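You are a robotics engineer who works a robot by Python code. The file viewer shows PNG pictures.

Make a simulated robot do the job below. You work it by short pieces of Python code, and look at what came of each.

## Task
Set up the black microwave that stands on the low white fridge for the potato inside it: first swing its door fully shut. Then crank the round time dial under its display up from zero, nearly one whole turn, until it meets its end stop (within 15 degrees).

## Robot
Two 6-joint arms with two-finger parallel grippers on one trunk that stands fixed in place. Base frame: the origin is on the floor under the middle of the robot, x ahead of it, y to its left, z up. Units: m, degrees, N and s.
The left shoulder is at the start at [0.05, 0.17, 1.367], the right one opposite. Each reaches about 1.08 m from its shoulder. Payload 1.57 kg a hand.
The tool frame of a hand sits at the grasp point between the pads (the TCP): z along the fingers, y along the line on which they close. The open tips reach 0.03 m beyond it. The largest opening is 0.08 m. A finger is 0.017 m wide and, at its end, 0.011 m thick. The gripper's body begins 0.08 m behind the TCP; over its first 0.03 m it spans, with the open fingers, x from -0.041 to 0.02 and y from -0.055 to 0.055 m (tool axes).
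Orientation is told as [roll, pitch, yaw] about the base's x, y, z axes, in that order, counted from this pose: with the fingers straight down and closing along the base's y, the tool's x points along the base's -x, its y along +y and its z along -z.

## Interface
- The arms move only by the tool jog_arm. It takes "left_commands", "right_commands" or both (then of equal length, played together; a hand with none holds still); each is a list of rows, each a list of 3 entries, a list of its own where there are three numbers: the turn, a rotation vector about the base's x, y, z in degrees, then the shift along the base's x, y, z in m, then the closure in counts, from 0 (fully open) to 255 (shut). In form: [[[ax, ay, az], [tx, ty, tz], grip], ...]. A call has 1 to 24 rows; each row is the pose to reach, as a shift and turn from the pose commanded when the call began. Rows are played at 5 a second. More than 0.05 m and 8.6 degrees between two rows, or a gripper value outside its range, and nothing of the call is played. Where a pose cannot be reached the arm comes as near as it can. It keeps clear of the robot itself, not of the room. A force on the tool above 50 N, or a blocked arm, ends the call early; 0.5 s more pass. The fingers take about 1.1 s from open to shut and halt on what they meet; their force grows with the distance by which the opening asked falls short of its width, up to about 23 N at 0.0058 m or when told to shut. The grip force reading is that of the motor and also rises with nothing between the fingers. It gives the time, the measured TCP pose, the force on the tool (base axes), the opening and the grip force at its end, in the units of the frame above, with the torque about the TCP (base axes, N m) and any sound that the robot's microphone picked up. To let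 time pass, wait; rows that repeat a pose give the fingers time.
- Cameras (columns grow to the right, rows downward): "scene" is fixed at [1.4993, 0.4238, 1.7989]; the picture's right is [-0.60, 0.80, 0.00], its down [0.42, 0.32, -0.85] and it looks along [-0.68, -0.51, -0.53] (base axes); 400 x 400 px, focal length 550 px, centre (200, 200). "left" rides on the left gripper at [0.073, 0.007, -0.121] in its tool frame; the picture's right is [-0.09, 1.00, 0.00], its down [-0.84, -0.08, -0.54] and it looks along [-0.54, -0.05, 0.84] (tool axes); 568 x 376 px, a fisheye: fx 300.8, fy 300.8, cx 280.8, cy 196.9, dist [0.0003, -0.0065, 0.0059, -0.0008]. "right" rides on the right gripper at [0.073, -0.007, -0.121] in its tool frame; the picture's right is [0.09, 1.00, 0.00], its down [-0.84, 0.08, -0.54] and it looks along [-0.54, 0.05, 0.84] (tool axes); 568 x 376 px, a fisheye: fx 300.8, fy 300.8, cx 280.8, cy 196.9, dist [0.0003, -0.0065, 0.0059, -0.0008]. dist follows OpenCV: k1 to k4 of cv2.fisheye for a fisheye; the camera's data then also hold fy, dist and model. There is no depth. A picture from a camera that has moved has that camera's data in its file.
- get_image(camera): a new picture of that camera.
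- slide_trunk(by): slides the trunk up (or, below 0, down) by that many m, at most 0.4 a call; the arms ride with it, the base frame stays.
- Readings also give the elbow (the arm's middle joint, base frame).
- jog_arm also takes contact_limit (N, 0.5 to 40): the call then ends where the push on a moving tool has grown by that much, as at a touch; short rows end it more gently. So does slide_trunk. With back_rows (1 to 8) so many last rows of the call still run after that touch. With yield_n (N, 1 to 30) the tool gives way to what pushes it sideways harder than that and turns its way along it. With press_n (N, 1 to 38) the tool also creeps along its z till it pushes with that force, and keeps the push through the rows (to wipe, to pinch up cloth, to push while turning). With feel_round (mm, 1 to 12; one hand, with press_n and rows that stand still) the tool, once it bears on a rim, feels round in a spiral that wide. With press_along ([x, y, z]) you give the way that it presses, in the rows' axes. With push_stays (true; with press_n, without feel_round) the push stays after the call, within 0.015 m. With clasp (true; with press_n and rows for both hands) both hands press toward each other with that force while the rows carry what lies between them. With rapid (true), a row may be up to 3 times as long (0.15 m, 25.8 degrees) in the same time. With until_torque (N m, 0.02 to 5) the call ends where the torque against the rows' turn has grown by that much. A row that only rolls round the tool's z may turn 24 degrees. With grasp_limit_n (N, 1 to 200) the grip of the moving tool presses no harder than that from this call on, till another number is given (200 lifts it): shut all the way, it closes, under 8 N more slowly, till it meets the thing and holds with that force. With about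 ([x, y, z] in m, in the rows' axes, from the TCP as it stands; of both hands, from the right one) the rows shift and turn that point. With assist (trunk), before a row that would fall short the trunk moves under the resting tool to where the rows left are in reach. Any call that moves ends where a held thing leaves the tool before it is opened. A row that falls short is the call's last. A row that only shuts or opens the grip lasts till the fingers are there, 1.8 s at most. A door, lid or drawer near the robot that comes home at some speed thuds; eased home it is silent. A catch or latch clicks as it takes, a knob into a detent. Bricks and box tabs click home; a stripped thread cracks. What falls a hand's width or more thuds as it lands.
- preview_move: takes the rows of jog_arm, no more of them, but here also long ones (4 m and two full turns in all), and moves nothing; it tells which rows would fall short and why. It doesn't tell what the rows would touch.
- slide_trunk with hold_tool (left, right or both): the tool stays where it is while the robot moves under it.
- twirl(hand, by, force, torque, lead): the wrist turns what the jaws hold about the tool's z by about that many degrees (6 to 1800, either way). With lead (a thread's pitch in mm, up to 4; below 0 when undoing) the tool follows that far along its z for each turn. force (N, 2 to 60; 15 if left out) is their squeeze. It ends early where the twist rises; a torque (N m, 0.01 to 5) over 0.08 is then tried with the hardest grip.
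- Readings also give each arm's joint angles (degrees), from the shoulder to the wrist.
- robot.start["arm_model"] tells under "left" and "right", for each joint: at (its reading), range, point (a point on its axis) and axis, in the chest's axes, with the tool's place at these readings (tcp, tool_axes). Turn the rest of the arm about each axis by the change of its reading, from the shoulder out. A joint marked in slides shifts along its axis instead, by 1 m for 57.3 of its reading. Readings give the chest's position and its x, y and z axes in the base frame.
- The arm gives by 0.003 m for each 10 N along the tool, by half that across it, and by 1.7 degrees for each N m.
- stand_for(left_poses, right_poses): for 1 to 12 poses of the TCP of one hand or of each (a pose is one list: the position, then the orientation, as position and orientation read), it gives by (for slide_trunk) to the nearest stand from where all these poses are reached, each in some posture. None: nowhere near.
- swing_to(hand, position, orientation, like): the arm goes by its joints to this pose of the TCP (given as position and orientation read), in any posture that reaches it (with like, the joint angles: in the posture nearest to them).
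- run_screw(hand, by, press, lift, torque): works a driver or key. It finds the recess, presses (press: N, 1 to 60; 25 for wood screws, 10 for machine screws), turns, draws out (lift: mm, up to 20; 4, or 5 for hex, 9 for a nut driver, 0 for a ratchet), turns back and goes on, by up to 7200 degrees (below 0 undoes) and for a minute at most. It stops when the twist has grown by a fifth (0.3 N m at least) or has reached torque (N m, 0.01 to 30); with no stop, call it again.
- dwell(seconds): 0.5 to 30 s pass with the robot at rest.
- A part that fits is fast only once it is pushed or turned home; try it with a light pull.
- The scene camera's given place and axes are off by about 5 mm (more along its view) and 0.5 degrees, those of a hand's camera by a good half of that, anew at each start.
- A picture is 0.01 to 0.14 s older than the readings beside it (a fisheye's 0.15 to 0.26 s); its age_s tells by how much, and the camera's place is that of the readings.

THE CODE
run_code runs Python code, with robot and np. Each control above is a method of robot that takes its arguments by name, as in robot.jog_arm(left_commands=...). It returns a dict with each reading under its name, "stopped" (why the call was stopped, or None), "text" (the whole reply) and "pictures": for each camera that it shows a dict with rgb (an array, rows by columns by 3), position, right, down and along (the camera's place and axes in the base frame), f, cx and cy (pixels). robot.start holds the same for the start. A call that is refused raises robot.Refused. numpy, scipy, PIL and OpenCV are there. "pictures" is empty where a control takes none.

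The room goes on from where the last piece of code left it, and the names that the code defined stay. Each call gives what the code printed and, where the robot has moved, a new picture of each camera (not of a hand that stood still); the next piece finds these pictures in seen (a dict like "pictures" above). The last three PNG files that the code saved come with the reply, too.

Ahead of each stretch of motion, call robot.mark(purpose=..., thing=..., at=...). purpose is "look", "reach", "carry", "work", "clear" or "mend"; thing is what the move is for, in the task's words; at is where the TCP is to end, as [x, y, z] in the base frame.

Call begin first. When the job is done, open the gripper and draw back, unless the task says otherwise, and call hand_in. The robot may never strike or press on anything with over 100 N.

Request:
begin()

```text
The code runs in /workdir/runs/start0.
time: 0.0
left_position: [0.7928, 0.1698, 1.1468]
left_orientation: [0.1, 0.0, 0.0]
left_force: [0.2, -0.6, 0.5]
left_wrist_torque: [0.02, 0.01, -0.02]
left_finger_gap: 0.0797
left_finger_force: 0.1
left_joint angles: [0.0, 0.0, 8.9, 10.7, 0.0, -90.0, 0.0]
left_elbow: [0.6894, 0.1696, 1.369]
right_position: [0.4636, -0.4827, 1.146]
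right_orientation: [0.0, 0.0, 0.0]
right_force: [0.2, 0.7, 0.1]
right_wrist_torque: [-0.02, -0.01, -0.03]
right_finger_gap: 0.0803
right_finger_force: 0.0
right_joint angles: [37.1, 0.0, 3.4, 3.4, 0.0, -90.0, -37.1]
right_elbow: [0.3838, -0.4209, 1.3689]
trunk travel left (down, up): [-0.872, 0.098]
chest position: [-0.0007, -0.0019, 1.3655]
chest axes: [[1.0, 0.0, -0.0005], [0.0, 1.0, 0.0004], [0.0005, -0.0004, 1.0]]
at 0 s; pictures: scene, right, left
```

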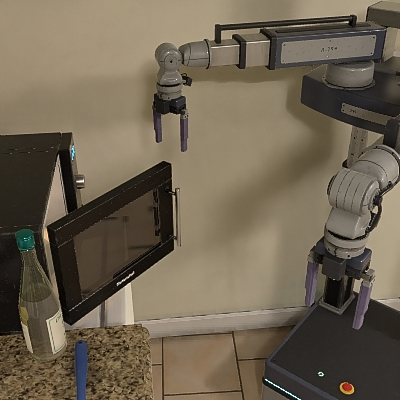

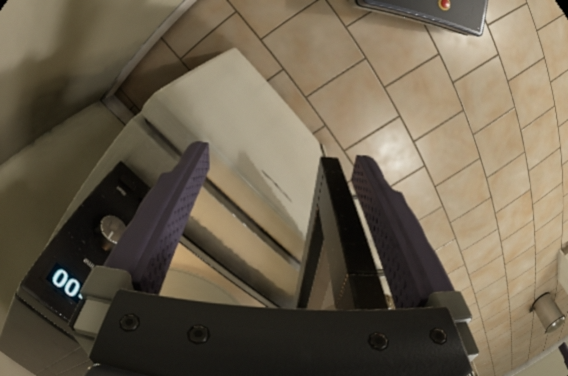

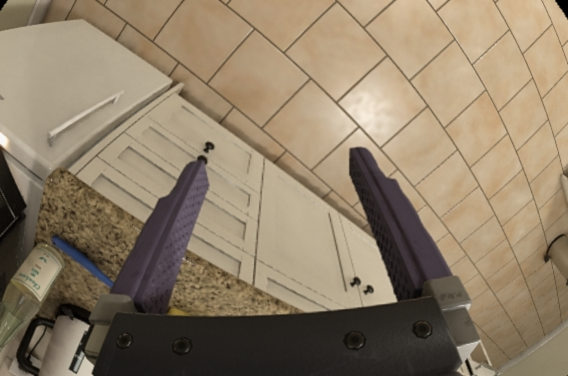

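```python
from PIL import Image
import json
s=robot.start
for k,v in s.items():
    if k not in('pictures','text'): print(k,v)
for c,p in s['pictures'].items():
    print(c,{k:v for k,v in p.items() if k!='rgb'})
    im=Image.fromarray(p['rgb']); im.resize((im.width*3,im.height*3),Image.LANCZOS).save(f'{c}0.png')
```

```text
stopped None
time 0.0
left_position [0.7928, 0.1698, 1.1468]
left_orientation [0.1, 0.0, 0.0]
left_force [0.2, -0.6, 0.5]
left_wrist_torque [0.02, 0.01, -0.02]
left_finger_gap 0.0797
left_finger_force 0.1
left_joint angles [0.0, 0.0, 8.9, 10.7, 0.0, -90.0, 0.0]
left_elbow [0.6894, 0.1696, 1.369]
right_position [0.4636, -0.4827, 1.146]
right_orientation [0.0, 0.0, 0.0]
right_force [0.2, 0.7, 0.1]
right_wrist_torque [-0.02, -0.01, -0.03]
right_finger_gap 0.0803
right_finger_force 0.0
right_joint angles [37.1, 0.0, 3.4, 3.4, 0.0, -90.0, -37.1]
right_elbow [0.3838, -0.4209, 1.3689]
trunk travel left (down, up) [-0.872, 0.098]
chest position [-0.0007, -0.0019, 1.3655]
chest axes [[1.0, 0.0, -0.0005], [0.0, 1.0, 0.0004], [0.0005, -0.0004, 1.0]]
arm_model {'left': {'at': [0.0, 0.0, 8.89, 10.74, 0.0, -90.0, 0.0], 'range': [[-107.0, 107.0], [0.0, 0.0], [0.0, 14.0], [0.0, 14.0], [-164.0, 164.0], [-115.0, 115.0], [-172.0, 172.0]], 'point': [[0.0494, 0.1705, -0.1094], [0.0493, 0.1706, 0.0006], [0.4844, 0.1706, 0.0009], [0.6919, 0.1706, 0.001], [0.6919, 0.1706, 0.001], [0.7919, 0.1706, 0.001], [0.7919, 0.1706, -0.064]], 'axis': [[-0.0005, 0.0004, 1.0], [0.0, 0.0, 0.0], [1.0, 0.0, 0.0005], [1.0, 0.0, 0.0005], [-1.0, 0.0, -0.0005], [0.0, -1.0, 0.0004], [-0.0005, 0.0004, 1.0]], 'slides': [False, False, True, True, False, False, False], 'tcp': [0.792, 0.1705, -0.219], 'tool_axes': [[-1.0, 0.0, -0.0005], [0.0, 1.0, -0.0004], [0.0005, -0.0004, -1.0]]}, 'right': {'at':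 [37.1, 0.0, 3.39, 3.38, 0.0, -90.0, -37.1], 'range': [[-107.0, 107.0], [0.0, 0.0], [0.0, 14.0], [0.0, 14.0], [-164.0, 164.0], [-115.0, 115.0], [-172.0, 172.0]], 'point': [[0.0494, -0.1695, -0.1092], [0.0493, -0.1694, 0.0008], [0.3198, -0.374, 0.001], [0.3828, -0.4216, 0.0011], [0.3828, -0.4216, 0.0011], [0.4626, -0.482, 0.0011], [0.4626, -0.482, -0.0639]], 'axis': [[0.0005, -0.0004, -1.0], [0.0, 0.0, 0.0], [0.7976, -0.6032, 0.0007], [0.7976, -0.6032, 0.0007], [0.7976, -0.6032, 0.0007], [-0.6032, -0.7976, 0.0001], [0.0005, -0.0005, -1.0]], 'slides': [False, False, True, True, False, False, False], 'tcp': [0.4627, -0.4821, -0.2189], 'tool_axes': [[-1.0, 0.0, -0.0005], [0.0, 1.0, -0.0005], [0.0005, -0.0005, -1.0]]}}
scene {'position': array([1.4993, 0.4238, 1.7989]), 'right': array([-0.6034,  0.7974,  0.    ]), 'down': array([ 0.4212,  0.3187, -0.8492]), 'along': array([-0.6771, -0.5124, -0.5281]), 'f': 549.5, 'cx': 200.0, 'cy': 200.0, 'age_s': 0.071}
right {'position': array([ 0.391 , -0.491 ,  1.2675]), 'right': array([-0.0934,  0.9956,  0.    ]), 'down': array([0.8368, 0.0785, 0.5418]), 'along': array([ 0.5394,  0.0506, -0.8405]), 'f': 300.8, 'cx': 280.8, 'cy': 196.9, 'fy': 300.8, 'dist': array([ 0.0003, -0.0065,  0.0059, -0.0008]), 'model': 'fisheye', 'age_s': 0.215}
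left {'position': array([0.7205, 0.1761, 1.2672]), 'right': array([9.200e-02, 9.957e-01, 7.000e-04]), 'down': array([ 0.8379, -0.0778,  0.5402]), 'along': array([ 0.538 , -0.0491, -0.8415]), 'f': 300.8, 'cx': 280.8, 'cy': 196.9, 'fy': 300.8, 'dist': array([ 0.0003, -0.0065,  0.0059, -0.0008]), 'model': 'fisheye', 'age_s': 0.229}
at 0 s; pictures: scene0.png, right0.png, left0.png
```

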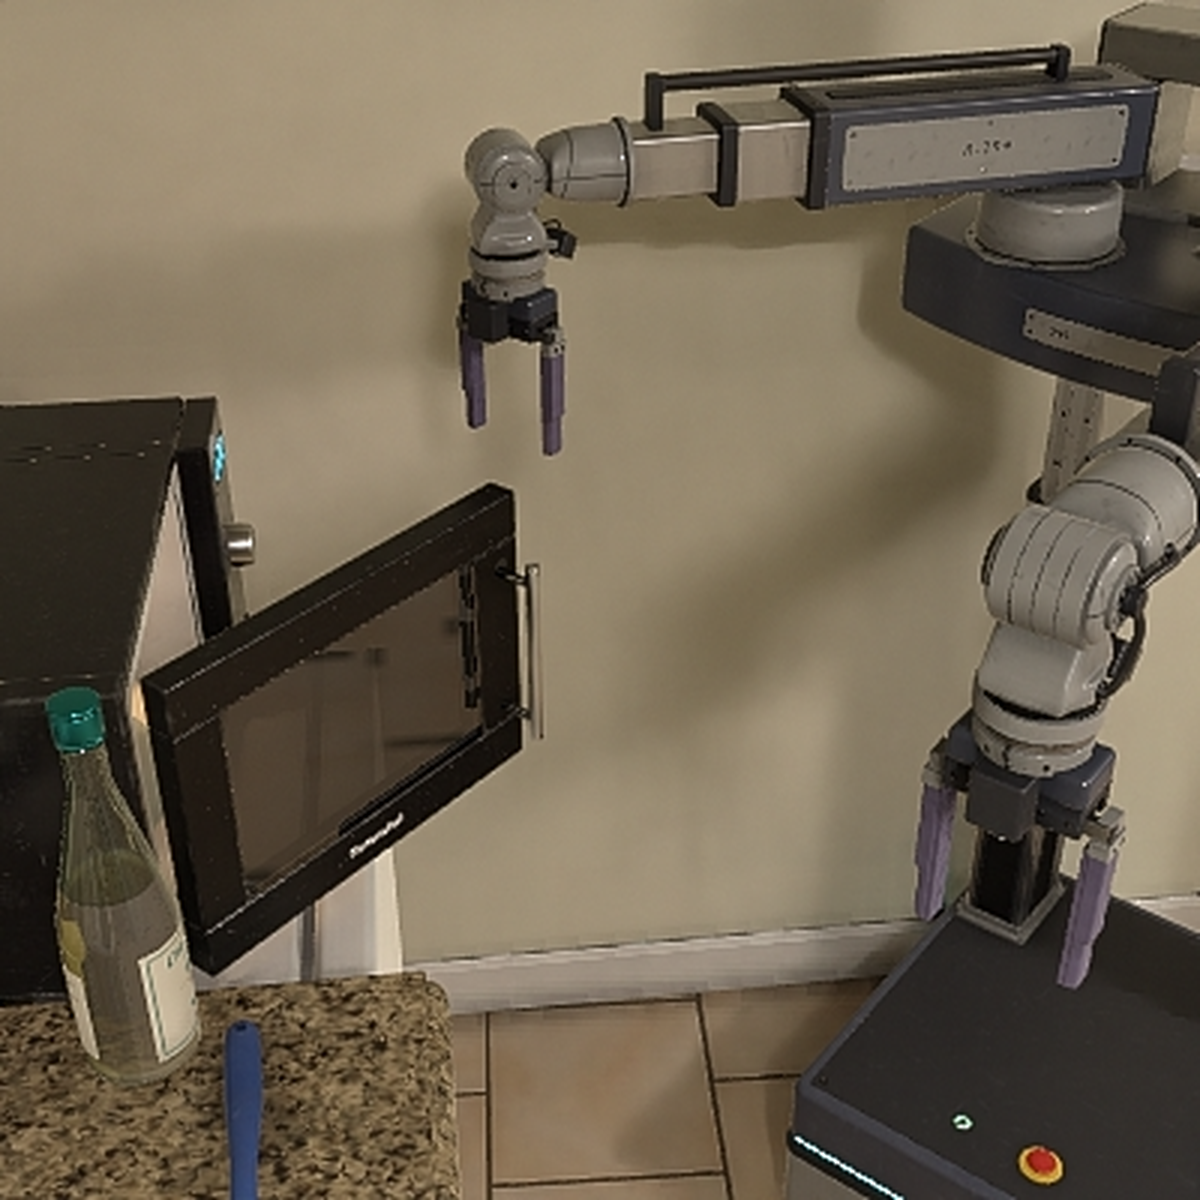

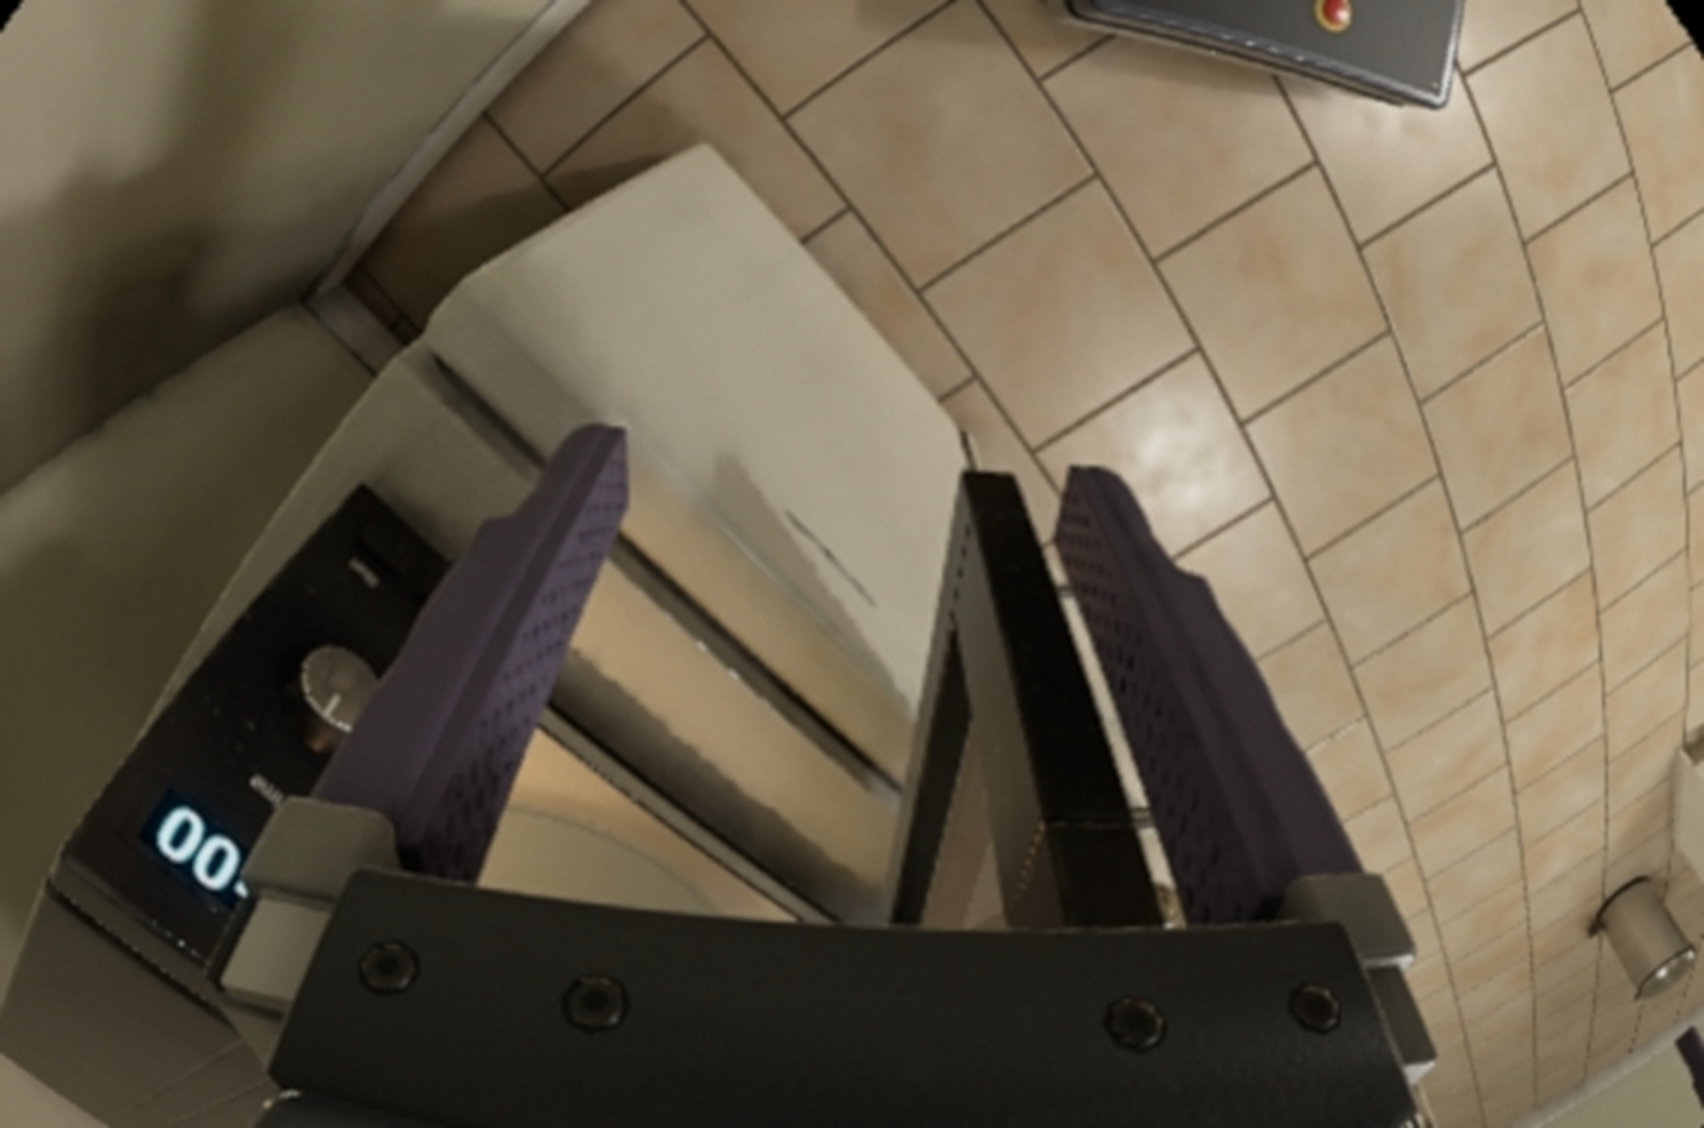

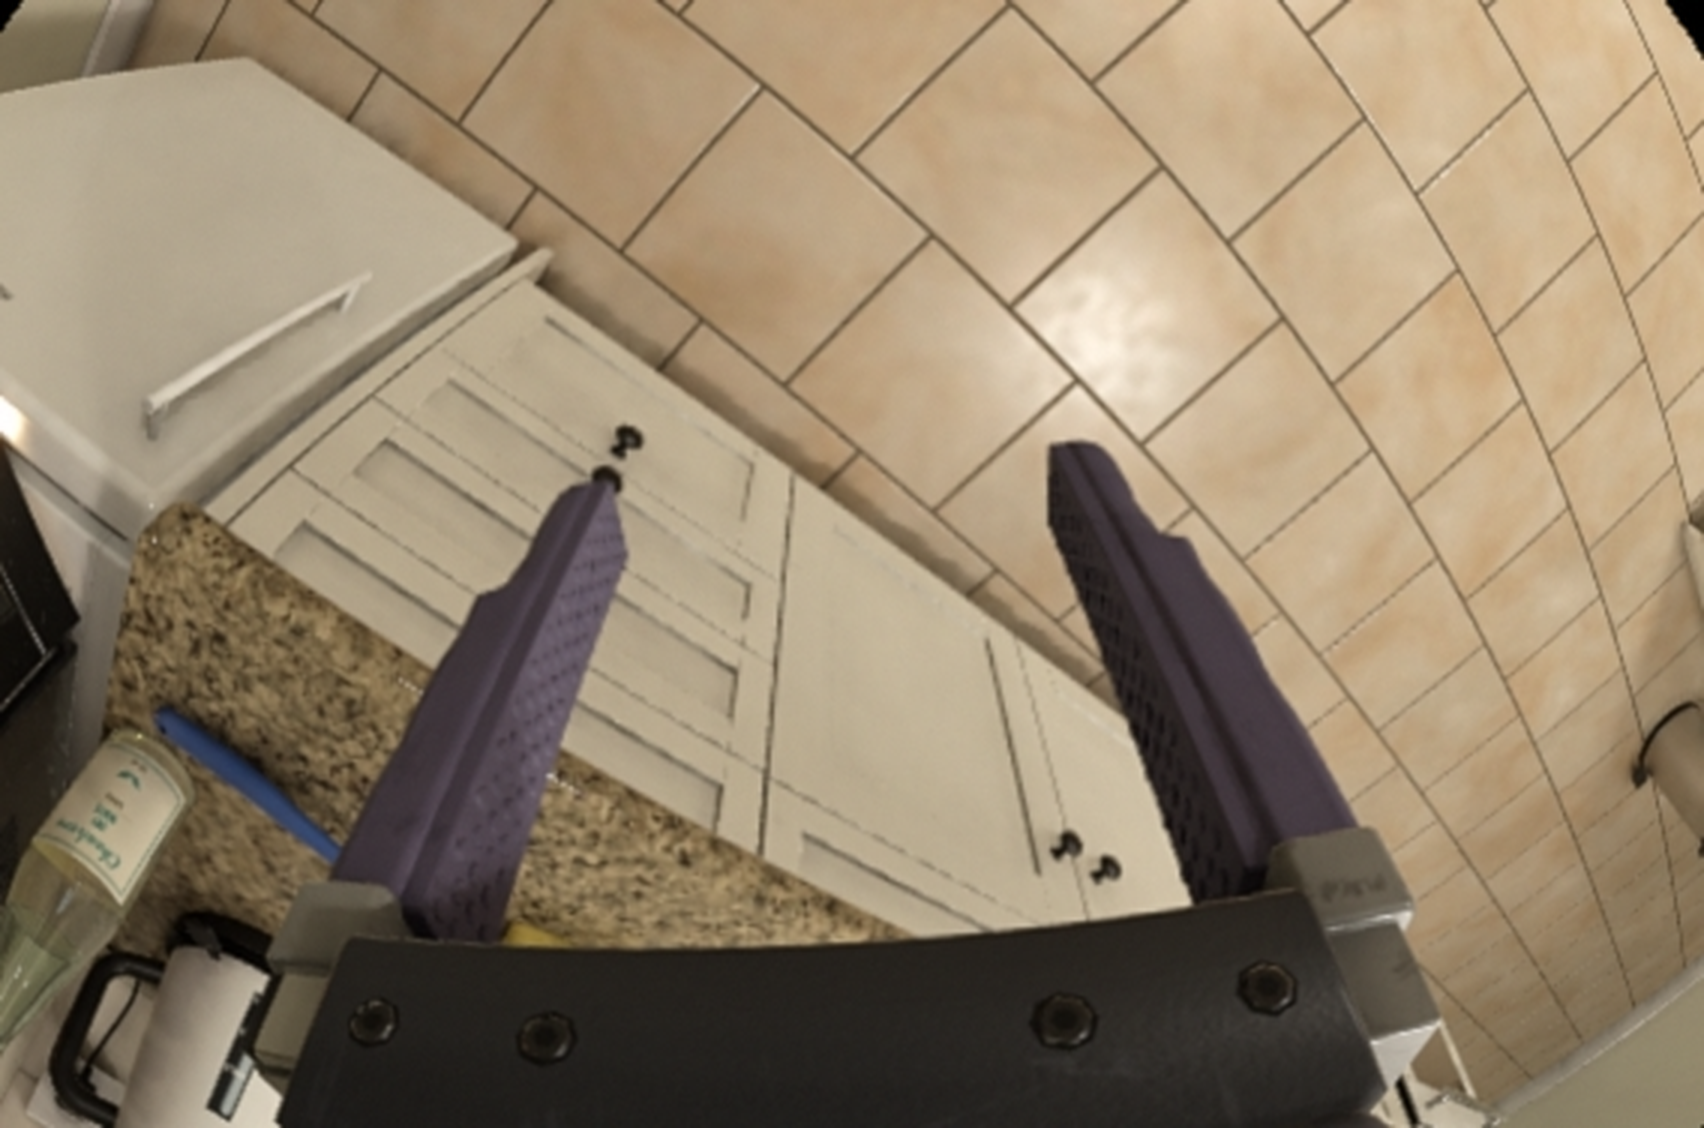

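```python
import cv2
from scipy.spatial.transform import Rotation as R
np.set_printoptions(precision=4,suppress=True)
P0=s['pictures']
def ray(p,u,v):
    x=(u-p['cx'])/p['f']; y=(v-p['cy'])/p.get('fy',p['f'])
    if p.get('model')=='fisheye':
        td=np.hypot(x,y); k=p['dist']; t=td
        for _ in range(20):
            t=td/(1+k[0]*t**2+k[1]*t**4+k[2]*t**6+k[3]*t**8)
        d=np.array([np.sin(t)*x/max(td,1e-9),np.sin(t)*y/max(td,1e-9),np.cos(t)])
    else: d=np.array([x,y,1.]); d/=np.linalg.norm(d)
    w=d[0]*np.array(p['right'])+d[1]*np.array(p['down'])+d[2]*np.array(p['along'])
    return np.array(p['position']),w/np.linalg.norm(w)
def proj(p,X):
    d=np.array(X)-p['position']; c=np.array([d@p['right'],d@p['down'],d@p['along']])
    if p.get('model')=='fisheye':
        r=np.hypot(c[0],c[1]); t=np.arctan2(r,c[2]); k=p['dist']
        td=t*(1+k[0]*t**2+k[1]*t**4+k[2]*t**6+k[3]*t**8)
        return np.array([p['cx']+p['f']*td*c[0]/r,p['cy']+p['fy']*td*c[1]/r])
    return np.array([p['cx']+p['f']*c[0]/c[2],p['cy']+p['f']*c[1]/c[2]])
def tri(*rs):
    A=np.zeros((3,3));b=np.zeros(3)
    for o,d in rs:
        M=np.eye(3)-np.outer(d,d);A+=M;b+=M@o
    X=np.linalg.solve(A,b)
    return X,[round(float(np.linalg.norm(np.cross(X-o,d))),4) for o,d in rs]
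def r3(c,u,v,P=None,k=3): return ray((P or P0)[c],u/k,v/k)
def onz(r,z): o,d=r; return o+d*(z-o[2])/d[2]
print('door bottom free',tri(r3('scene',521,750),r3('right',1014,475)))
print('door seam free',tri(r3('scene',515,533),r3('right',1130,826)))
print('dial',tri(r3('scene',252,544),r3('right',338,688)))
print('mw top right',tri(r3('scene',216,398),r3('right',62,855)))
print('door bottom hinge',tri(r3('scene',213,975),r3('left',78,622)))
print('blue handle end',tri(r3('scene',242,1022),r3('left',158,715)))
print('counter corner',tri(r3('scene',438,982),r3('left',180,505)))
for a,b in [((683,0),(1035,450)),((787,120),(950,5)),((922,290),(1095,180)),((1035,450),(1197,350)),((980,0),(1245,425))]:
    A=onz(r3('right',*a),0);B=onz(r3('right',*b),0);print(A,B,np.degrees(np.arctan2(*(B-A)[[1,0]])))
for a,b in [((665,0),(1145,442)),((290,0),(855,452)),((625,248),(760,90)),((787,385),(930,238))]:
    A=onz(r3('left',*a),0);B=onz(r3('left',*b),0);print(A,B,np.degrees(np.arctan2(*(B-A)[[1,0]])))
print('wall', onz(r3('scene',455,1013),0),onz(r3('scene',875,980),0), onz(r3('right',345,285),0),onz(r3('right',590,0),0))
print(proj(P0['scene'],np.array(s['right_position'])+[0,.045,-.03])*3,proj(P0['scene'],np.array(s['right_position'])+[0,-.045,-.03])*3)
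print(proj(P0['scene'],np.array(s['left_position'])+[0,.045,-.03])*3,proj(P0['scene'],np.array(s['left_position'])+[0,-.045,-.03])*3)
print(proj(P0['right'],np.array(s['right_position'])+[0,.04,-.03])*3,proj(P0['right'],np.array(s['right_position'])+[0,-.04,-.03])*3)
def crop(p,box,k,name,gamma=1):
    a=(255*(p['rgb']/255.)**gamma).astype(np.uint8)
    im=Image.fromarray(a).crop(box); im.resize((im.width*k,im.height*k),Image.BICUBIC).save(name)
crop(P0['scene'],(0,120,200,340),6,'a.png',.6)
crop(P0['right'],(0,140,200,376),6,'b.png',.6)
```

```text
door bottom free (array([ 0.5665, -0.3835,  0.8692]), [0.0072, 0.0072])
door seam free (array([ 0.5639, -0.386 ,  1.1003]), [0.0083, 0.0083])
dial (array([ 0.6129, -0.6679,  1.0169]), [0.0051, 0.0051])
mw top right (array([ 0.5899, -0.7166,  1.1444]), [0.0013, 0.0013])
door bottom hinge (array([ 0.941 , -0.3729,  0.8854]), [0.002, 0.002])
blue handle end (array([ 0.9885, -0.2804,  0.9304]), [0.0004, 0.0004])
counter corner (array([ 0.8625, -0.2064,  0.9068]), [0.005, 0.005])
[ 0.2983 -0.7115  0.    ] [ 0.9179 -0.1414 -0.    ] 42.61612622029857
[ 0.4613 -0.5593  0.    ] [ 0.2769 -0.3593  0.    ] 132.68478977597033
[ 0.6872 -0.3495  0.    ] [ 0.4917 -0.1271  0.    ] 131.30960245955418
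[ 0.9179 -0.1414 -0.    ] [0.7189 0.0831 0.    ] 131.54973329896055
[ 0.2638 -0.3205  0.    ] [0.8284 0.2002 0.    ] 42.68180053104997
[ 0.5823 -0.0464  0.    ] [1.2974 0.6028 0.    ] 42.235378121446665
[ 0.4287 -0.611  -0.    ] [1.2813 0.1446 0.    ] 41.5470807336342
[ 0.9265 -0.1519  0.    ] [0.7284 0.0657 0.    ] 132.31284932761758
[1.1629 0.0538 0.    ] [0.9597 0.2776 0.    ] 132.238054462919
wall [ 0.2403 -0.7968  0.    ] [-0.1923 -0.3365  0.    ] [ 0.7133 -1.238   0.    ] [ 0.2977 -0.8397  0.    ]
[531.9931 456.4848] [457.6639 430.2399]
[1052.6116  974.8787] [912.2814 909.7728]
[1058.0589  499.1277] [637.5899 463.4623]
at 0 s; pictures: a.png, b.png
```

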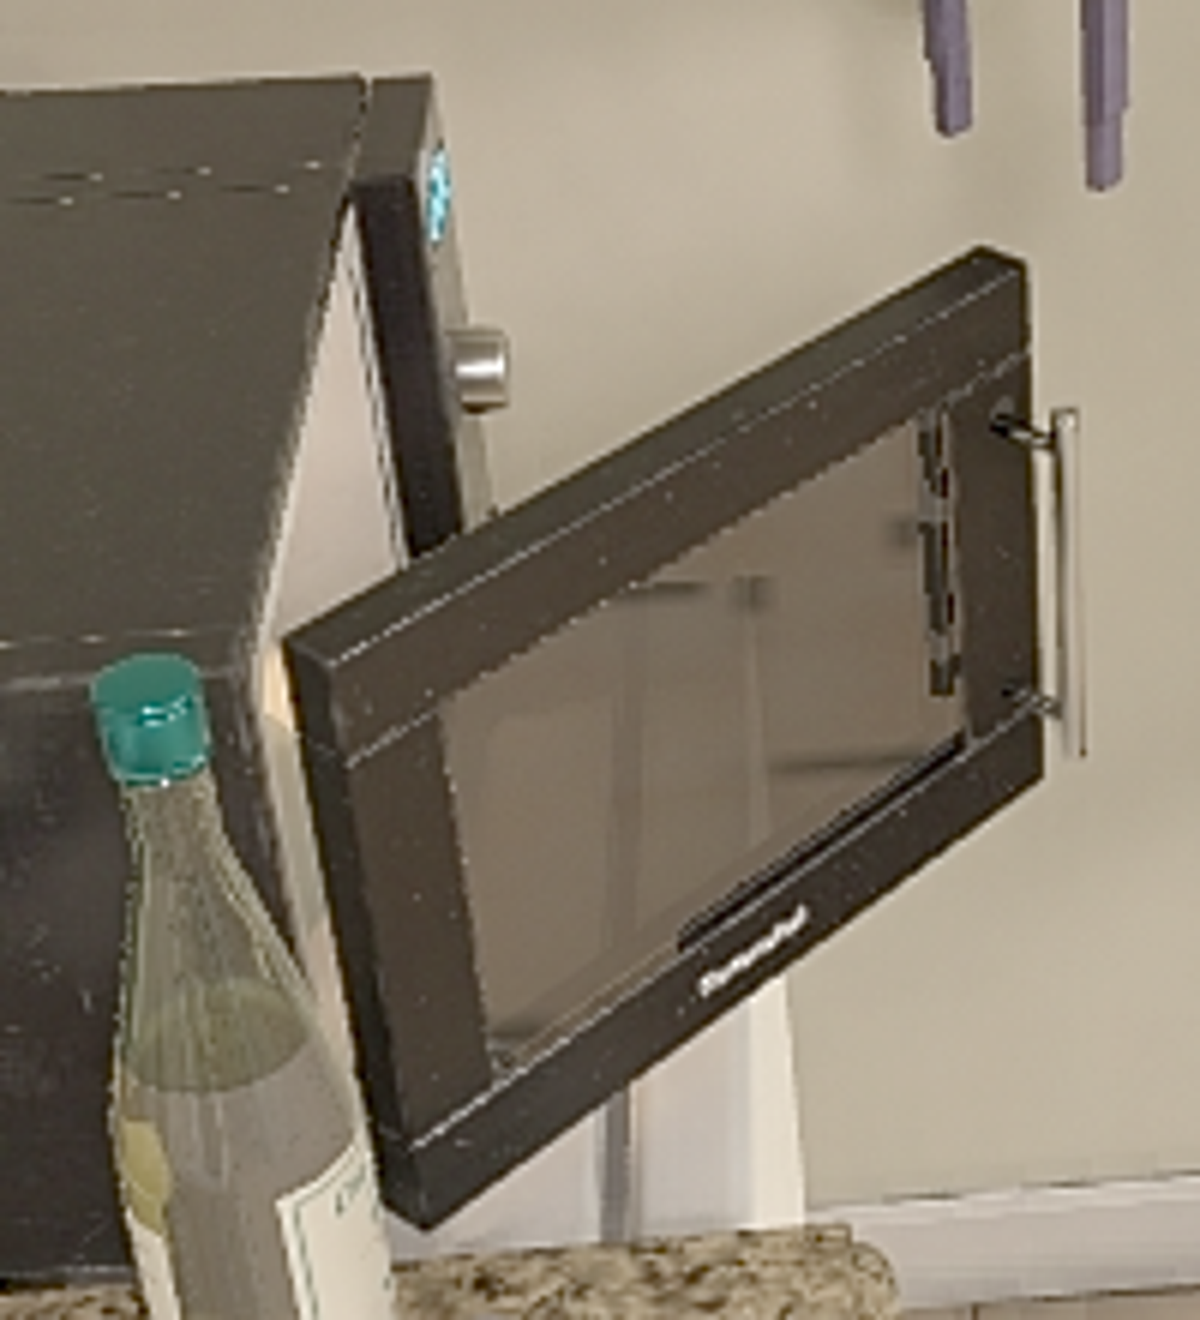

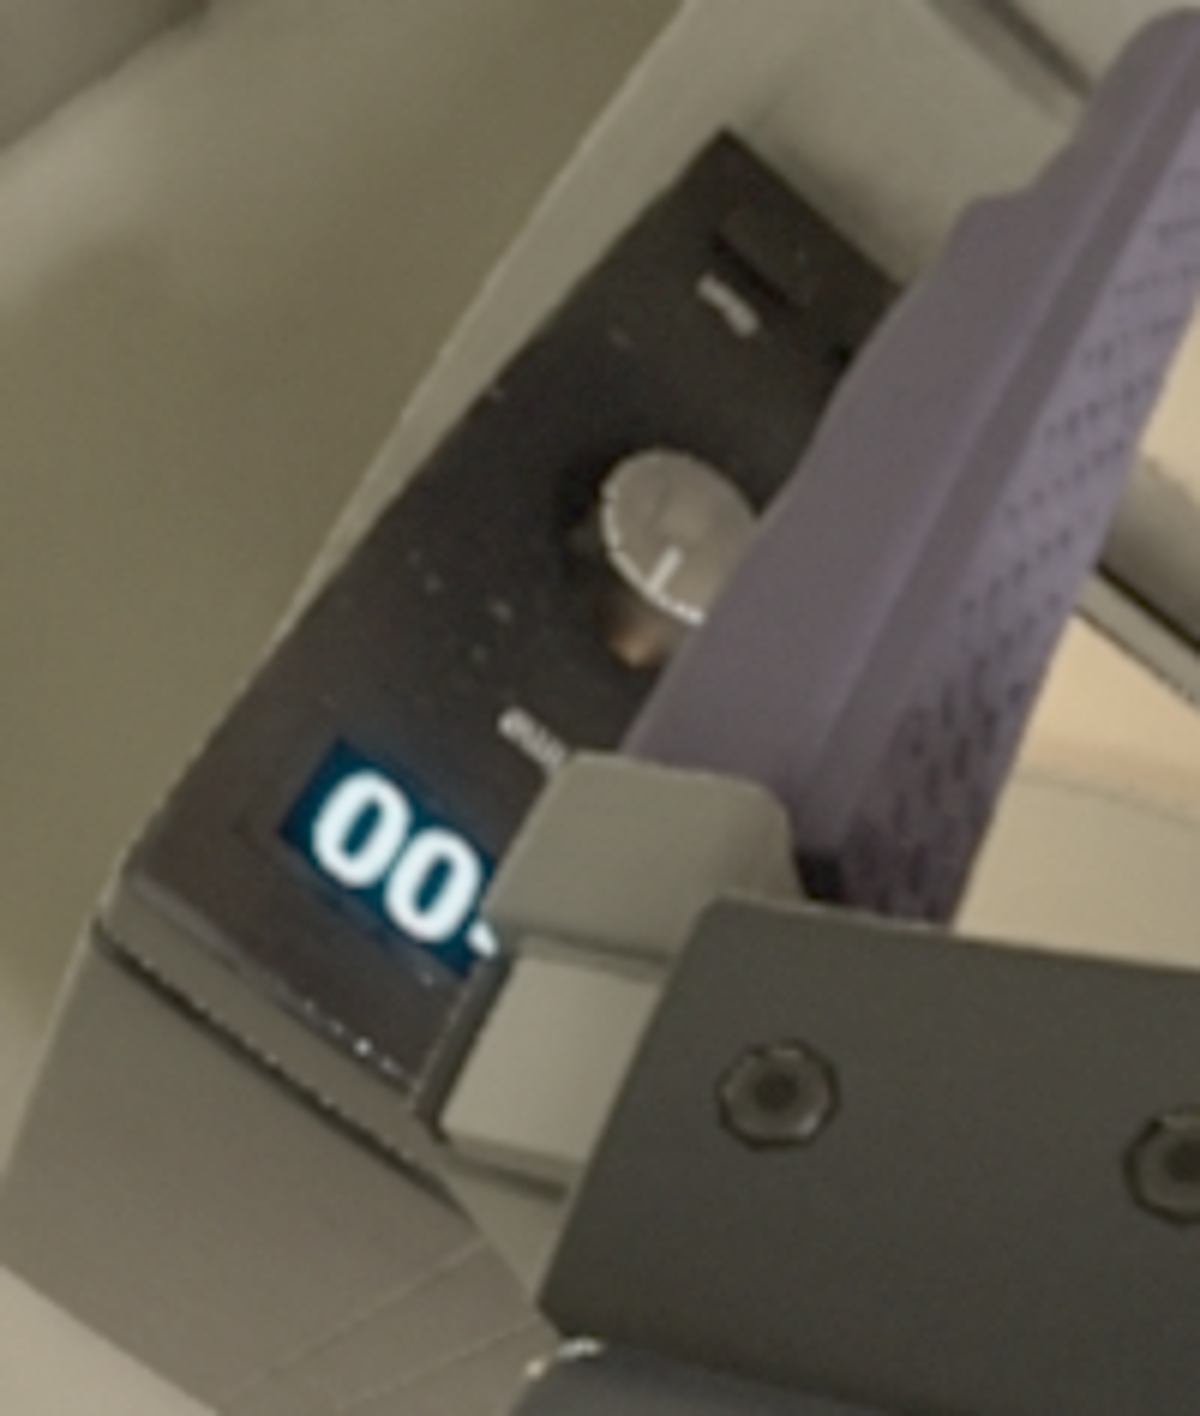

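```python
from scipy.optimize import least_squares
def adj(p,x):
    q=dict(p); Rm=R.from_rotvec(x[:3]).as_matrix()
    for k in('right','down','along'): q[k]=Rm@np.array(p[k])
    q['position']=np.array(p['position'])+x[3:6]; return q
rp=np.array(s['right_position']);lp=np.array(s['left_position'])
known=[(rp+[0,.0455,-.03],(552,452)),(rp+[0,-.0455,-.03],(477,425)),(lp+[0,.0455,-.03],(1071,982)),(lp+[0,-.0455,-.03],(929,915))]
pairs={'dbf':[('scene',521,750),('right',1014,475)],'dsf':[('scene',515,535),('right',1130,826)],'dial':[('scene',252,544),('right',341,688)],
'mtr':[('scene',216,398),('right',64,853)],'dbh':[('scene',213,975),('left',78,622)],'blue':[('scene',242,1022),('left',158,715)],
'mtr2':[('scene',183,399),('right',48,882)],'pl':[('scene',208,448),('right',208,962)]}
names=list(pairs)
def cams(x): return {'scene':adj(P0['scene'],x[:6]),'right':adj(P0['right'],x[6:12]),'left':adj(P0['left'],x[12:18])}
def res(x):
    C=cams(x);r=[]
    for X,uv in known: r+=list((proj(C['scene'],X)-np.array(uv)/3)/.7)
    for n in names[:-1]:
        X,_=tri(*[r3(c,u,v,C) for c,u,v in pairs[n]])
        for c,u,v in pairs[n]: r+=list((proj(C[c],X)-np.array([u,v])/3)/.8)
    r+=list(x[:3]/.009)+list(x[3:6]/.005)+list(x[6:9]/.005)+list(x[9:12]/.003)+list(x[12:15]/.005)+list(x[15:18]/.003)
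    return np.array(r)
sol=least_squares(res,np.zeros(18)); print(sol.x, sol.fun)
C0=cams(sol.x); xs=sol.x
pt={}
for n in names: pt[n],e=tri(*[r3(c,u,v,C0) for c,u,v in pairs[n]]);print(n,pt[n],e)
def a6(u,v): return ray(C0['scene'],u/6,120+v/6)
zt=pt['mtr'][2]
for n,uv in dict(door_top_free_out=(1025,265),door_top_free_in=(982,246),door_top_h_out=(332,665),door_top_h_in=(284,640),body_tl=(245,675),body_tr=(362,76),panel_tr=(432,75),panel_tl=(415,176),panel_tl_in=(355,178)).items():
    print(n,onz(a6(*uv),zt))
print('handle post',tri(a6(1065,440),r3('right',1142,815,C0)),tri(a6(1070,712),r3('right',1068,590,C0)))
```

```text
[ 0.0054 -0.0006  0.0139 -0.0024 -0.0042  0.0012 -0.0004 -0.0002  0.0003
 -0.0003  0.0007 -0.0007  0.0021 -0.0003  0.0007  0.0003  0.0004 -0.0007] [ 0.0059  0.6181 -0.0071  0.4125  0.0926 -0.0178 -0.0734 -0.6115  0.2551
  0.0084 -0.4442  0.2443 -0.1251 -0.0444  0.2764 -0.1718 -0.1156 -0.1225
  0.2442 -0.1764  0.0464  0.109  -0.3209  0.2111 -0.2124 -0.6649  0.6762
 -0.1373  0.1295  0.472  -0.4367  0.1351 -0.0595 -0.133   0.1878 -0.1427
  0.5967 -0.0637  1.549  -0.4781 -0.8439  0.2323 -0.0765 -0.0425  0.0641
 -0.0906  0.2376 -0.2175  0.4282 -0.0525  0.1435  0.1097  0.1318 -0.2196]
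dbf [ 0.5724 -0.3884  0.8662] [0.0006, 0.0006]
dsf [ 0.5728 -0.3894  1.0966] [0.0002, 0.0002]
dial [ 0.6245 -0.6777  1.0077] [0.0003, 0.0003]
mtr [ 0.6025 -0.7309  1.1364] [0.0004, 0.0004]
dbh [ 0.9468 -0.3849  0.8753] [0.0013, 0.0013]
blue [ 0.9945 -0.2893  0.9227] [0.0008, 0.0008]
mtr2 [ 0.6236 -0.7531  1.1373] [0.0002, 0.0002]
pl [ 0.6551 -0.6883  1.1257] [0.0071, 0.0071]
door_top_free_out [ 0.5713 -0.3919  1.1364]
door_top_free_in [ 0.5697 -0.4173  1.1364]
door_top_h_out [ 0.9425 -0.391   1.1364]
door_top_h_in [ 0.943  -0.4161  1.1364]
body_tl [ 0.9649 -0.4098  1.1364]
body_tr [ 0.6224 -0.7573  1.1364]
panel_tr [ 0.6013 -0.7324  1.1364]
panel_tl [ 0.6759 -0.6578  1.1364]
panel_tl_in [ 0.6936 -0.677   1.1364]
handle post (array([ 0.5904, -0.3655,  1.07  ]), [0.0078, 0.0078]) (array([ 0.5929, -0.3627,  0.9293]), [0.0069, 0.0069])
at 0 s; pictures: none, as the robot has not moved
```

```python
Rb=np.array([[-1,0,0],[0,1,0],[0,0,-1.]])
def o2R(o): return R.from_euler('xyz',o,degrees=True).as_matrix()@Rb
def R2o(M): return R.from_matrix(M@Rb.T).as_euler('xyz',degrees=True)
am=s['arm_model']['right']
def fk(q,cz=1.3655):
    M=np.eye(3);t=np.zeros(3)
    for i in range(7):
        a=np.array(am['axis'][i]);p=np.array(am['point'][i]);d=q[i]-am['at'][i]
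        if not a.any(): continue
        if am['slides'][i]: t=t+M@a*d/57.3
        else:
            Ri=R.from_rotvec(a*np.radians(d)).as_matrix(); t=t+M@(p-Ri@p); M=M@Ri
    return M@np.array(am['tcp'])+t+[0,-.001,cz], M@np.array(am['tool_axes']).T
def toolR(yaw,roll):
    z=np.array([np.cos(np.radians(yaw)),np.sin(np.radians(yaw)),0]); x=np.array([-z[1],z[0],0])  # camera on the left at roll 0
    return R.from_rotvec(z*np.radians(roll)).as_matrix()@np.c_[x,np.cross(z,x),z]
print(fk([0,0,3.4,3.4,-90,-65,170],1.117)); print(toolR(-65,10))
def row(p0,R0,p,M,g): return [list(np.degrees(R.from_matrix(M@R0.T).as_rotvec())),list(np.array(p)-p0),g]
R0=o2R(s['right_orientation'])
for dz in(-.03,-.06,-.12,-.25):
    print(dz,robot.preview_move(right_commands=[[[0,0,0],[0,0,dz],0]])['text'])
print(robot.preview_move(right_commands=[row(rp,R0,[.65,-.33,1.117],toolR(-65,180),0)])['text'])
print(robot.stand_for(right_poses=[[.65,-.33,1.117]+list(R2o(toolR(-65,10)))])['text'])
print(robot.stand_for(right_poses=[[.62,-.67,1.008]+list(R2o(toolR(-45,10)))])['text'])
print(robot.stand_for(right_poses=[[.65,-.33,1.117]+list(R2o(toolR(-65,10))),[.62,-.67,1.008]+list(R2o(toolR(-45,10)))])['text'])
```

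```text
(array([ 0.6609, -0.3699,  1.1183]), array([[ 0.8926,  0.1568,  0.4226],
       [ 0.4161,  0.0739, -0.9063],
       [-0.1733,  0.9849,  0.0007]]))
[[ 0.8925 -0.1574  0.4226]
 [ 0.4162 -0.0734 -0.9063]
 [ 0.1736  0.9848 -0.    ]]
-0.03 right hand would fall short: row 1 (row 1: the arm can't take that pose from this posture; short by 0.029 m and 0.0 degrees; no clear posture reaches the last pose from here; with assist the robot looks for a place from which the rows are in reach)
-0.06 right hand would fall short: row 1 (row 1: the arm can't take that pose from this posture; short by 0.059 m and 0.0 degrees; no clear posture reaches the last pose from here; with assist the robot looks for a place from which the rows are in reach)
-0.12 right hand would fall short: row 1 (row 1: the arm can't take that pose from this posture; short by 0.119 m and 0.0 degrees; no clear posture reaches the last pose from here; with assist the robot looks for a place from which the rows are in reach)
-0.25 right hand would fall short: row 1 (row 1: the arm can't take that pose from this posture; short by 0.249 m and 0.0 degrees; the last pose is in reach with the trunk moved by -0.25 m; with assist the robot looks for a place from which the rows are in reach)
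right hand would fall short: row 1 (row 1: the arm can't take that pose from this posture; short by 0.228 m and 87.0 degrees; the last pose is in reach with the trunk moved by -0.25 m; with assist the robot looks for a place from which the rows are in reach)
by: None
by: None
by: None
at 0 s; pictures: scene
```

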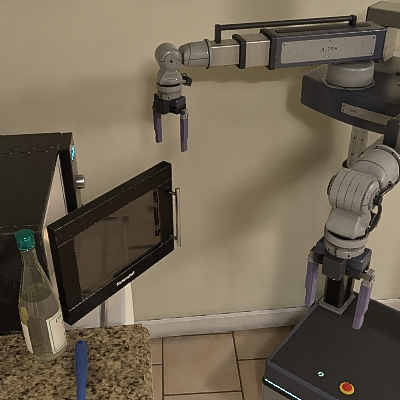

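```python
sh=np.array([0.0494,-0.1705])
def ik(p,yaw,roll):
    z=np.array([np.cos(np.radians(yaw)),np.sin(np.radians(yaw))]); w=np.array(p[:2])-.22*z-sh
    a=np.degrees(np.arctan2(w[1],w[0])); e=(np.linalg.norm(w)-.4)*57.3/2
    return [-a,0,e,e,-90,yaw-a,roll-180]
p1=np.array([0.648,-0.305,1.3665]); q1=ik(p1,-68,12); print(q1,fk(q1))
q0=np.array(s['right_joint angles'])
for t in np.linspace(0,1,7):
    p,M=fk(q0+(np.array(q1)-q0)*t); print(p+M@[0,.05,.03],p+M@[0,-.05,.03])
robot.mark(purpose='reach',thing='microwave door',at=[0.648,-0.305,1.008])
r=robot.swing_to(hand='right',position=list(p1),orientation=list(R2o(toolR(-68,12))),like=[float(v) for v in q1])
print(r['text'])
```

```text
[np.float64(-7.666128006522602), 0, np.float64(3.4621149807944307), np.float64(3.4621149807944307), -90, np.float64(-75.6661280065226), -168] (array([ 0.6479, -0.305 ,  1.3667]), array([[ 0.9068, -0.1933,  0.3746],
       [ 0.3665, -0.0774, -0.9272],
       [ 0.2083,  0.9781,  0.0007]]))
[ 0.4631 -0.4334  1.1166] [ 0.4631 -0.5334  1.1166]
[ 0.4526 -0.4462  1.1169] [ 0.5027 -0.531   1.1338]
[ 0.459  -0.4667  1.1433] [ 0.5463 -0.5129  1.1585]
[ 0.4878 -0.4794  1.1946] [ 0.5876 -0.4809  1.1879]
[ 0.5366 -0.468   1.2644] [ 0.6224 -0.4385  1.2224]
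[ 0.5952 -0.4211  1.342 ] [ 0.6496 -0.3883  1.2648]
[ 0.6495 -0.3367  1.4156] [ 0.6688 -0.329   1.3178]
time: 3.4
left_position: [0.7932, 0.1707, 1.1461]
left_orientation: [0.1, 0.1, 0.0]
left_force: [-0.3, 1.0, -0.1]
left_wrist_torque: [0.01, 0.0, 0.01]
left_finger_gap: 0.0797
left_finger_force: 0.1
left_joint angles: [0.0, 0.0, 8.9, 10.7, 0.0, -90.0, 0.0]
left_elbow: [0.6894, 0.1696, 1.369]
right_position: [0.6488, -0.3048, 1.3661]
right_orientation: [89.9, 12.2, -158.1]
right_force: [-0.5, 0.0, 0.4]
right_wrist_torque: [0.02, -0.03, 0.0]
right_finger_gap: 0.0803
right_finger_force: 0.1
right_joint angles: [-7.6, 0.0, 3.5, 3.5, -90.0, -75.8, -167.9]
right_elbow: [0.4671, -0.1172, 1.3666]
trunk travel left (down, up): [-0.872, 0.098]
chest position: [0.0019, 0.0001, 1.3666]
chest axes: [[1.0, 0.0, -0.0007], [0.0, 1.0, 0.0], [0.0007, 0.0, 1.0]]
at 3 s; pictures: scene, right
```

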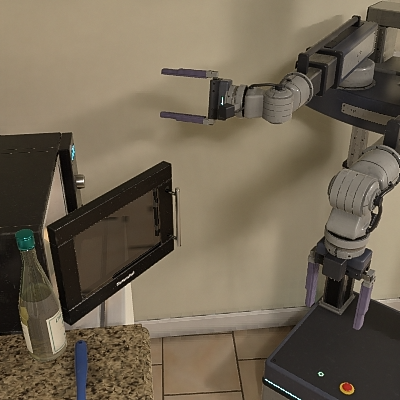

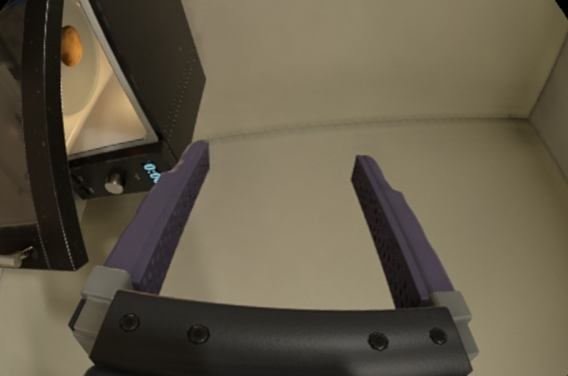

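```python
P1=dict(seen)
crop(P1['right'],(0,120,200,300),6,'a.png',.6)
crop(P1['scene'],(140,50,300,140),8,'b.png',.8)
print('dial pred',(proj(P1['right'],pt['dial'])-[0,120])*6)
print('door top free out',(proj(P1['right'],[0.5713,-0.3919,1.1364])-[0,120])*6,(proj(P1['right'],[0.5697,-0.4173,1.1364])-[0,120])*6)
p=np.array(r['right_position']);M=o2R(r['right_orientation'])
for sg in(1,-1): print((proj(C0['scene'],p+M@[0,sg*.0455,.03])-[140,50])*8)
```

```text
dial pred [675.7545 412.6541]
door top free out [451.3034 909.0218] [533.245  864.0253]
[185.3617 175.7323]
[172.928  515.5354]
at 3 s; pictures: a.png, b.png
```

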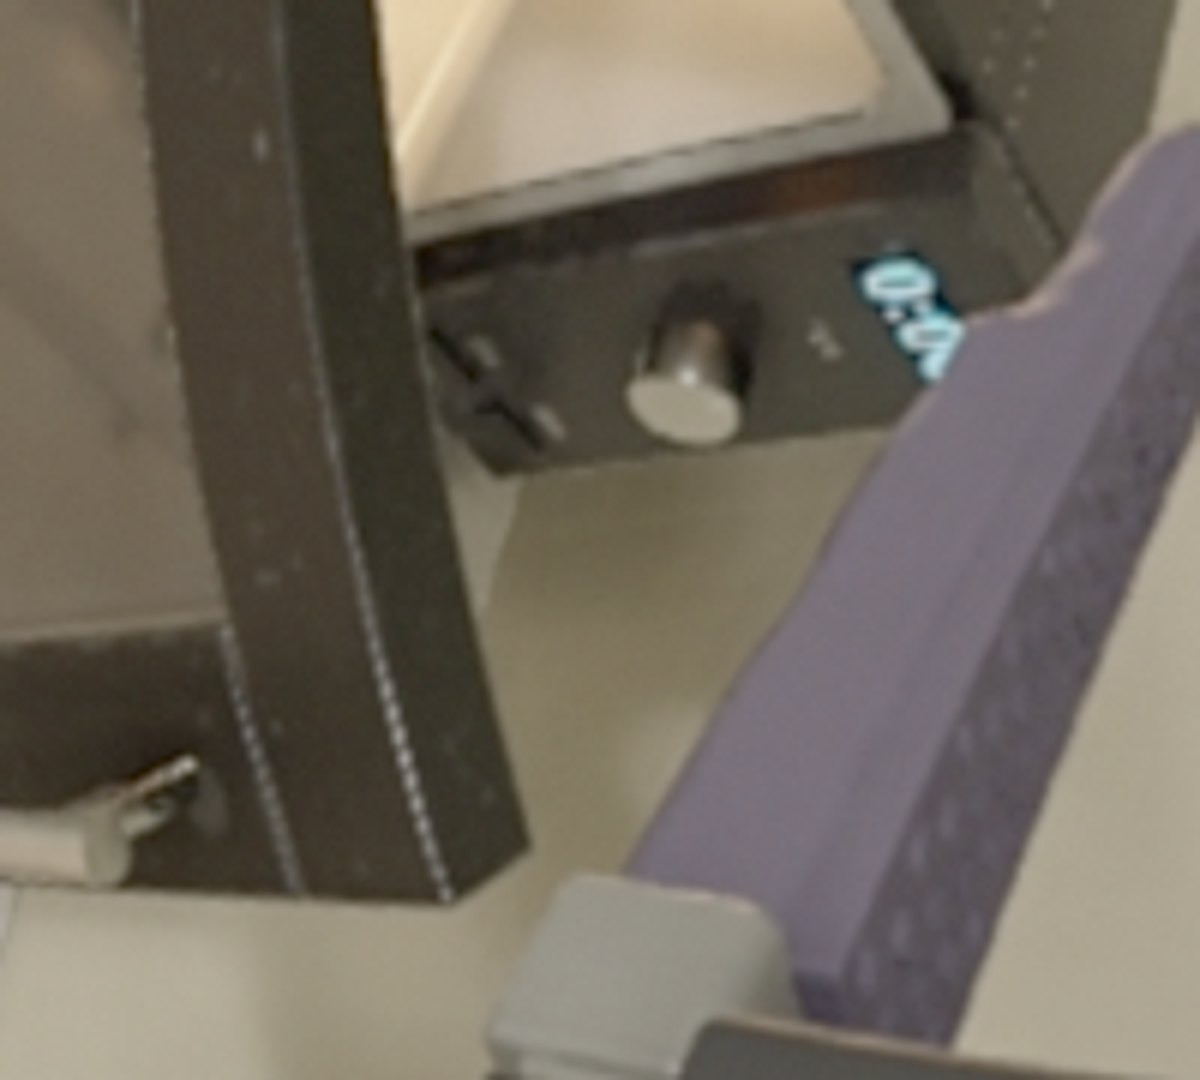

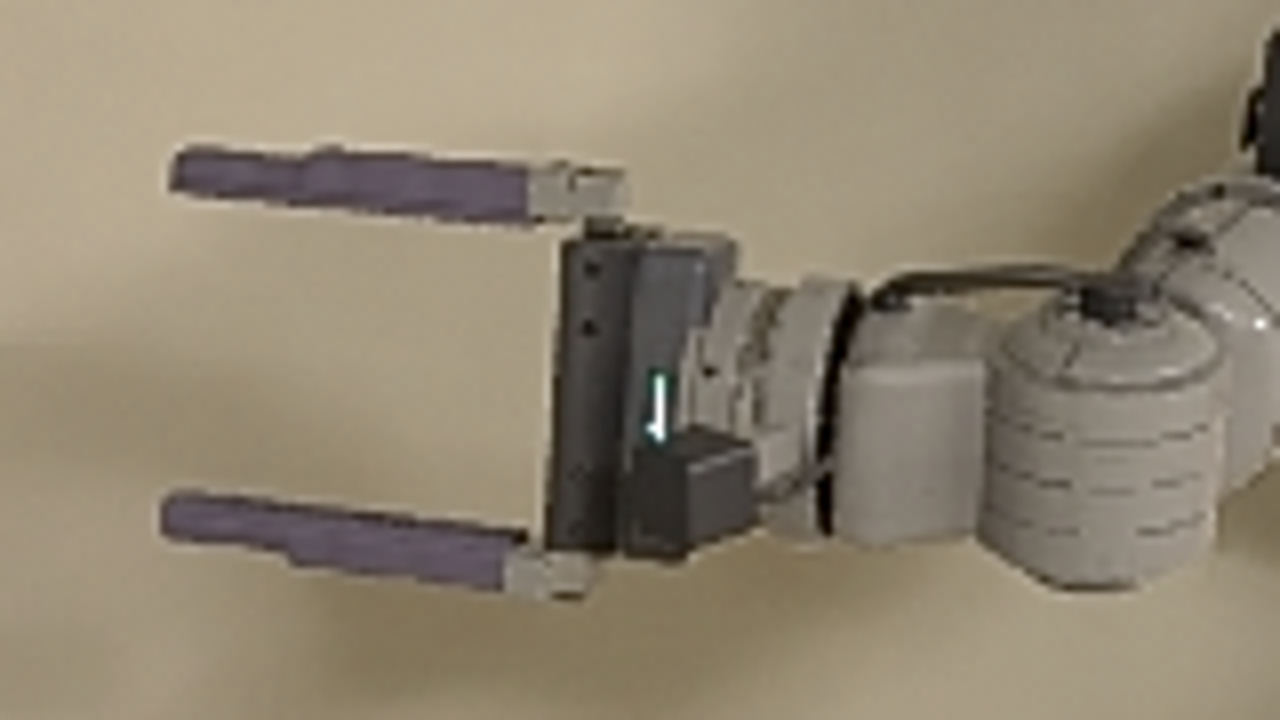

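```python
def b6(u,v): return ray(P1['right'],u/6,120+v/6)
print('dial',tri(b6(685,408),r3('scene',252,544,C0),r3('right',341,688,C0)))
print('dial2',tri(b6(685,408),r3('right',341,688)))
print('handle top',tri(b6(108,845),a6(1065,412)))
print('door corner',tri(b6(450,903),a6(1025,265)),tri(b6(529,848),a6(982,246)))
print('window corner',tri(b6(226,625),a6(948,400)))
print('panel tl',tri(b6(970,190),a6(415,176)))
print('panel br',tri(b6(500,476),r3('right',362,485)))
```

```text
dial (array([ 0.6248, -0.6781,  1.0088]), [0.0023, 0.0015, 0.0009])
dial2 (array([ 0.6249, -0.6791,  1.0096]), [0.0012, 0.0012])
handle top (array([ 0.5978, -0.35  ,  1.0927]), [0.0011, 0.0011])
door corner (array([ 0.5729, -0.3906,  1.1377]), [0.0002, 0.0002]) (array([ 0.5744, -0.4133,  1.1399]), [0.0002, 0.0002])
window corner (array([ 0.6256, -0.3895,  1.0966]), [0.0004, 0.0004])
panel tl (array([ 0.6801, -0.6526,  1.1418]), [0.0019, 0.0019])
panel br (array([ 0.6037, -0.7318,  0.8715]), [0.002, 0.002])
at 3 s; pictures: none, as the robot has not moved
```

```python
r=robot.slide_trunk(by=-0.357)
print(r['text'])
```

```text
time: 7.8
left_position: [0.793, 0.1701, 0.7896]
left_orientation: [0.1, 0.1, 0.0]
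left_force: [0.0, -0.5, -1.6]
left_wrist_torque: [0.03, 0.01, -0.02]
left_finger_gap: 0.0797
left_finger_force: 0.0
left_joint angles: [0.0, 0.0, 8.9, 10.8, 0.0, -90.0, 0.0]
left_elbow: [0.6926, 0.1703, 1.0104]
right_position: [0.6499, -0.3037, 1.0085]
right_orientation: [89.9, 12.1, -158.1]
right_force: [-0.7, 0.2, 0.8]
right_wrist_torque: [0.01, 0.01, -0.02]
right_finger_gap: 0.0803
right_finger_force: 0.0
right_joint angles: [-7.6, 0.0, 3.5, 3.5, -89.9, -75.7, -168.0]
right_elbow: [0.4646, -0.1132, 1.0119]
trunk travel left (down, up): [-0.515, 0.455]
chest position: [0.0, 0.0001, 1.0097]
chest axes: [[1.0, 0.0, -0.0007], [0.0, 1.0, 0.0], [0.0007, 0.0, 1.0]]
at 8 s; pictures: scene, right, left
```

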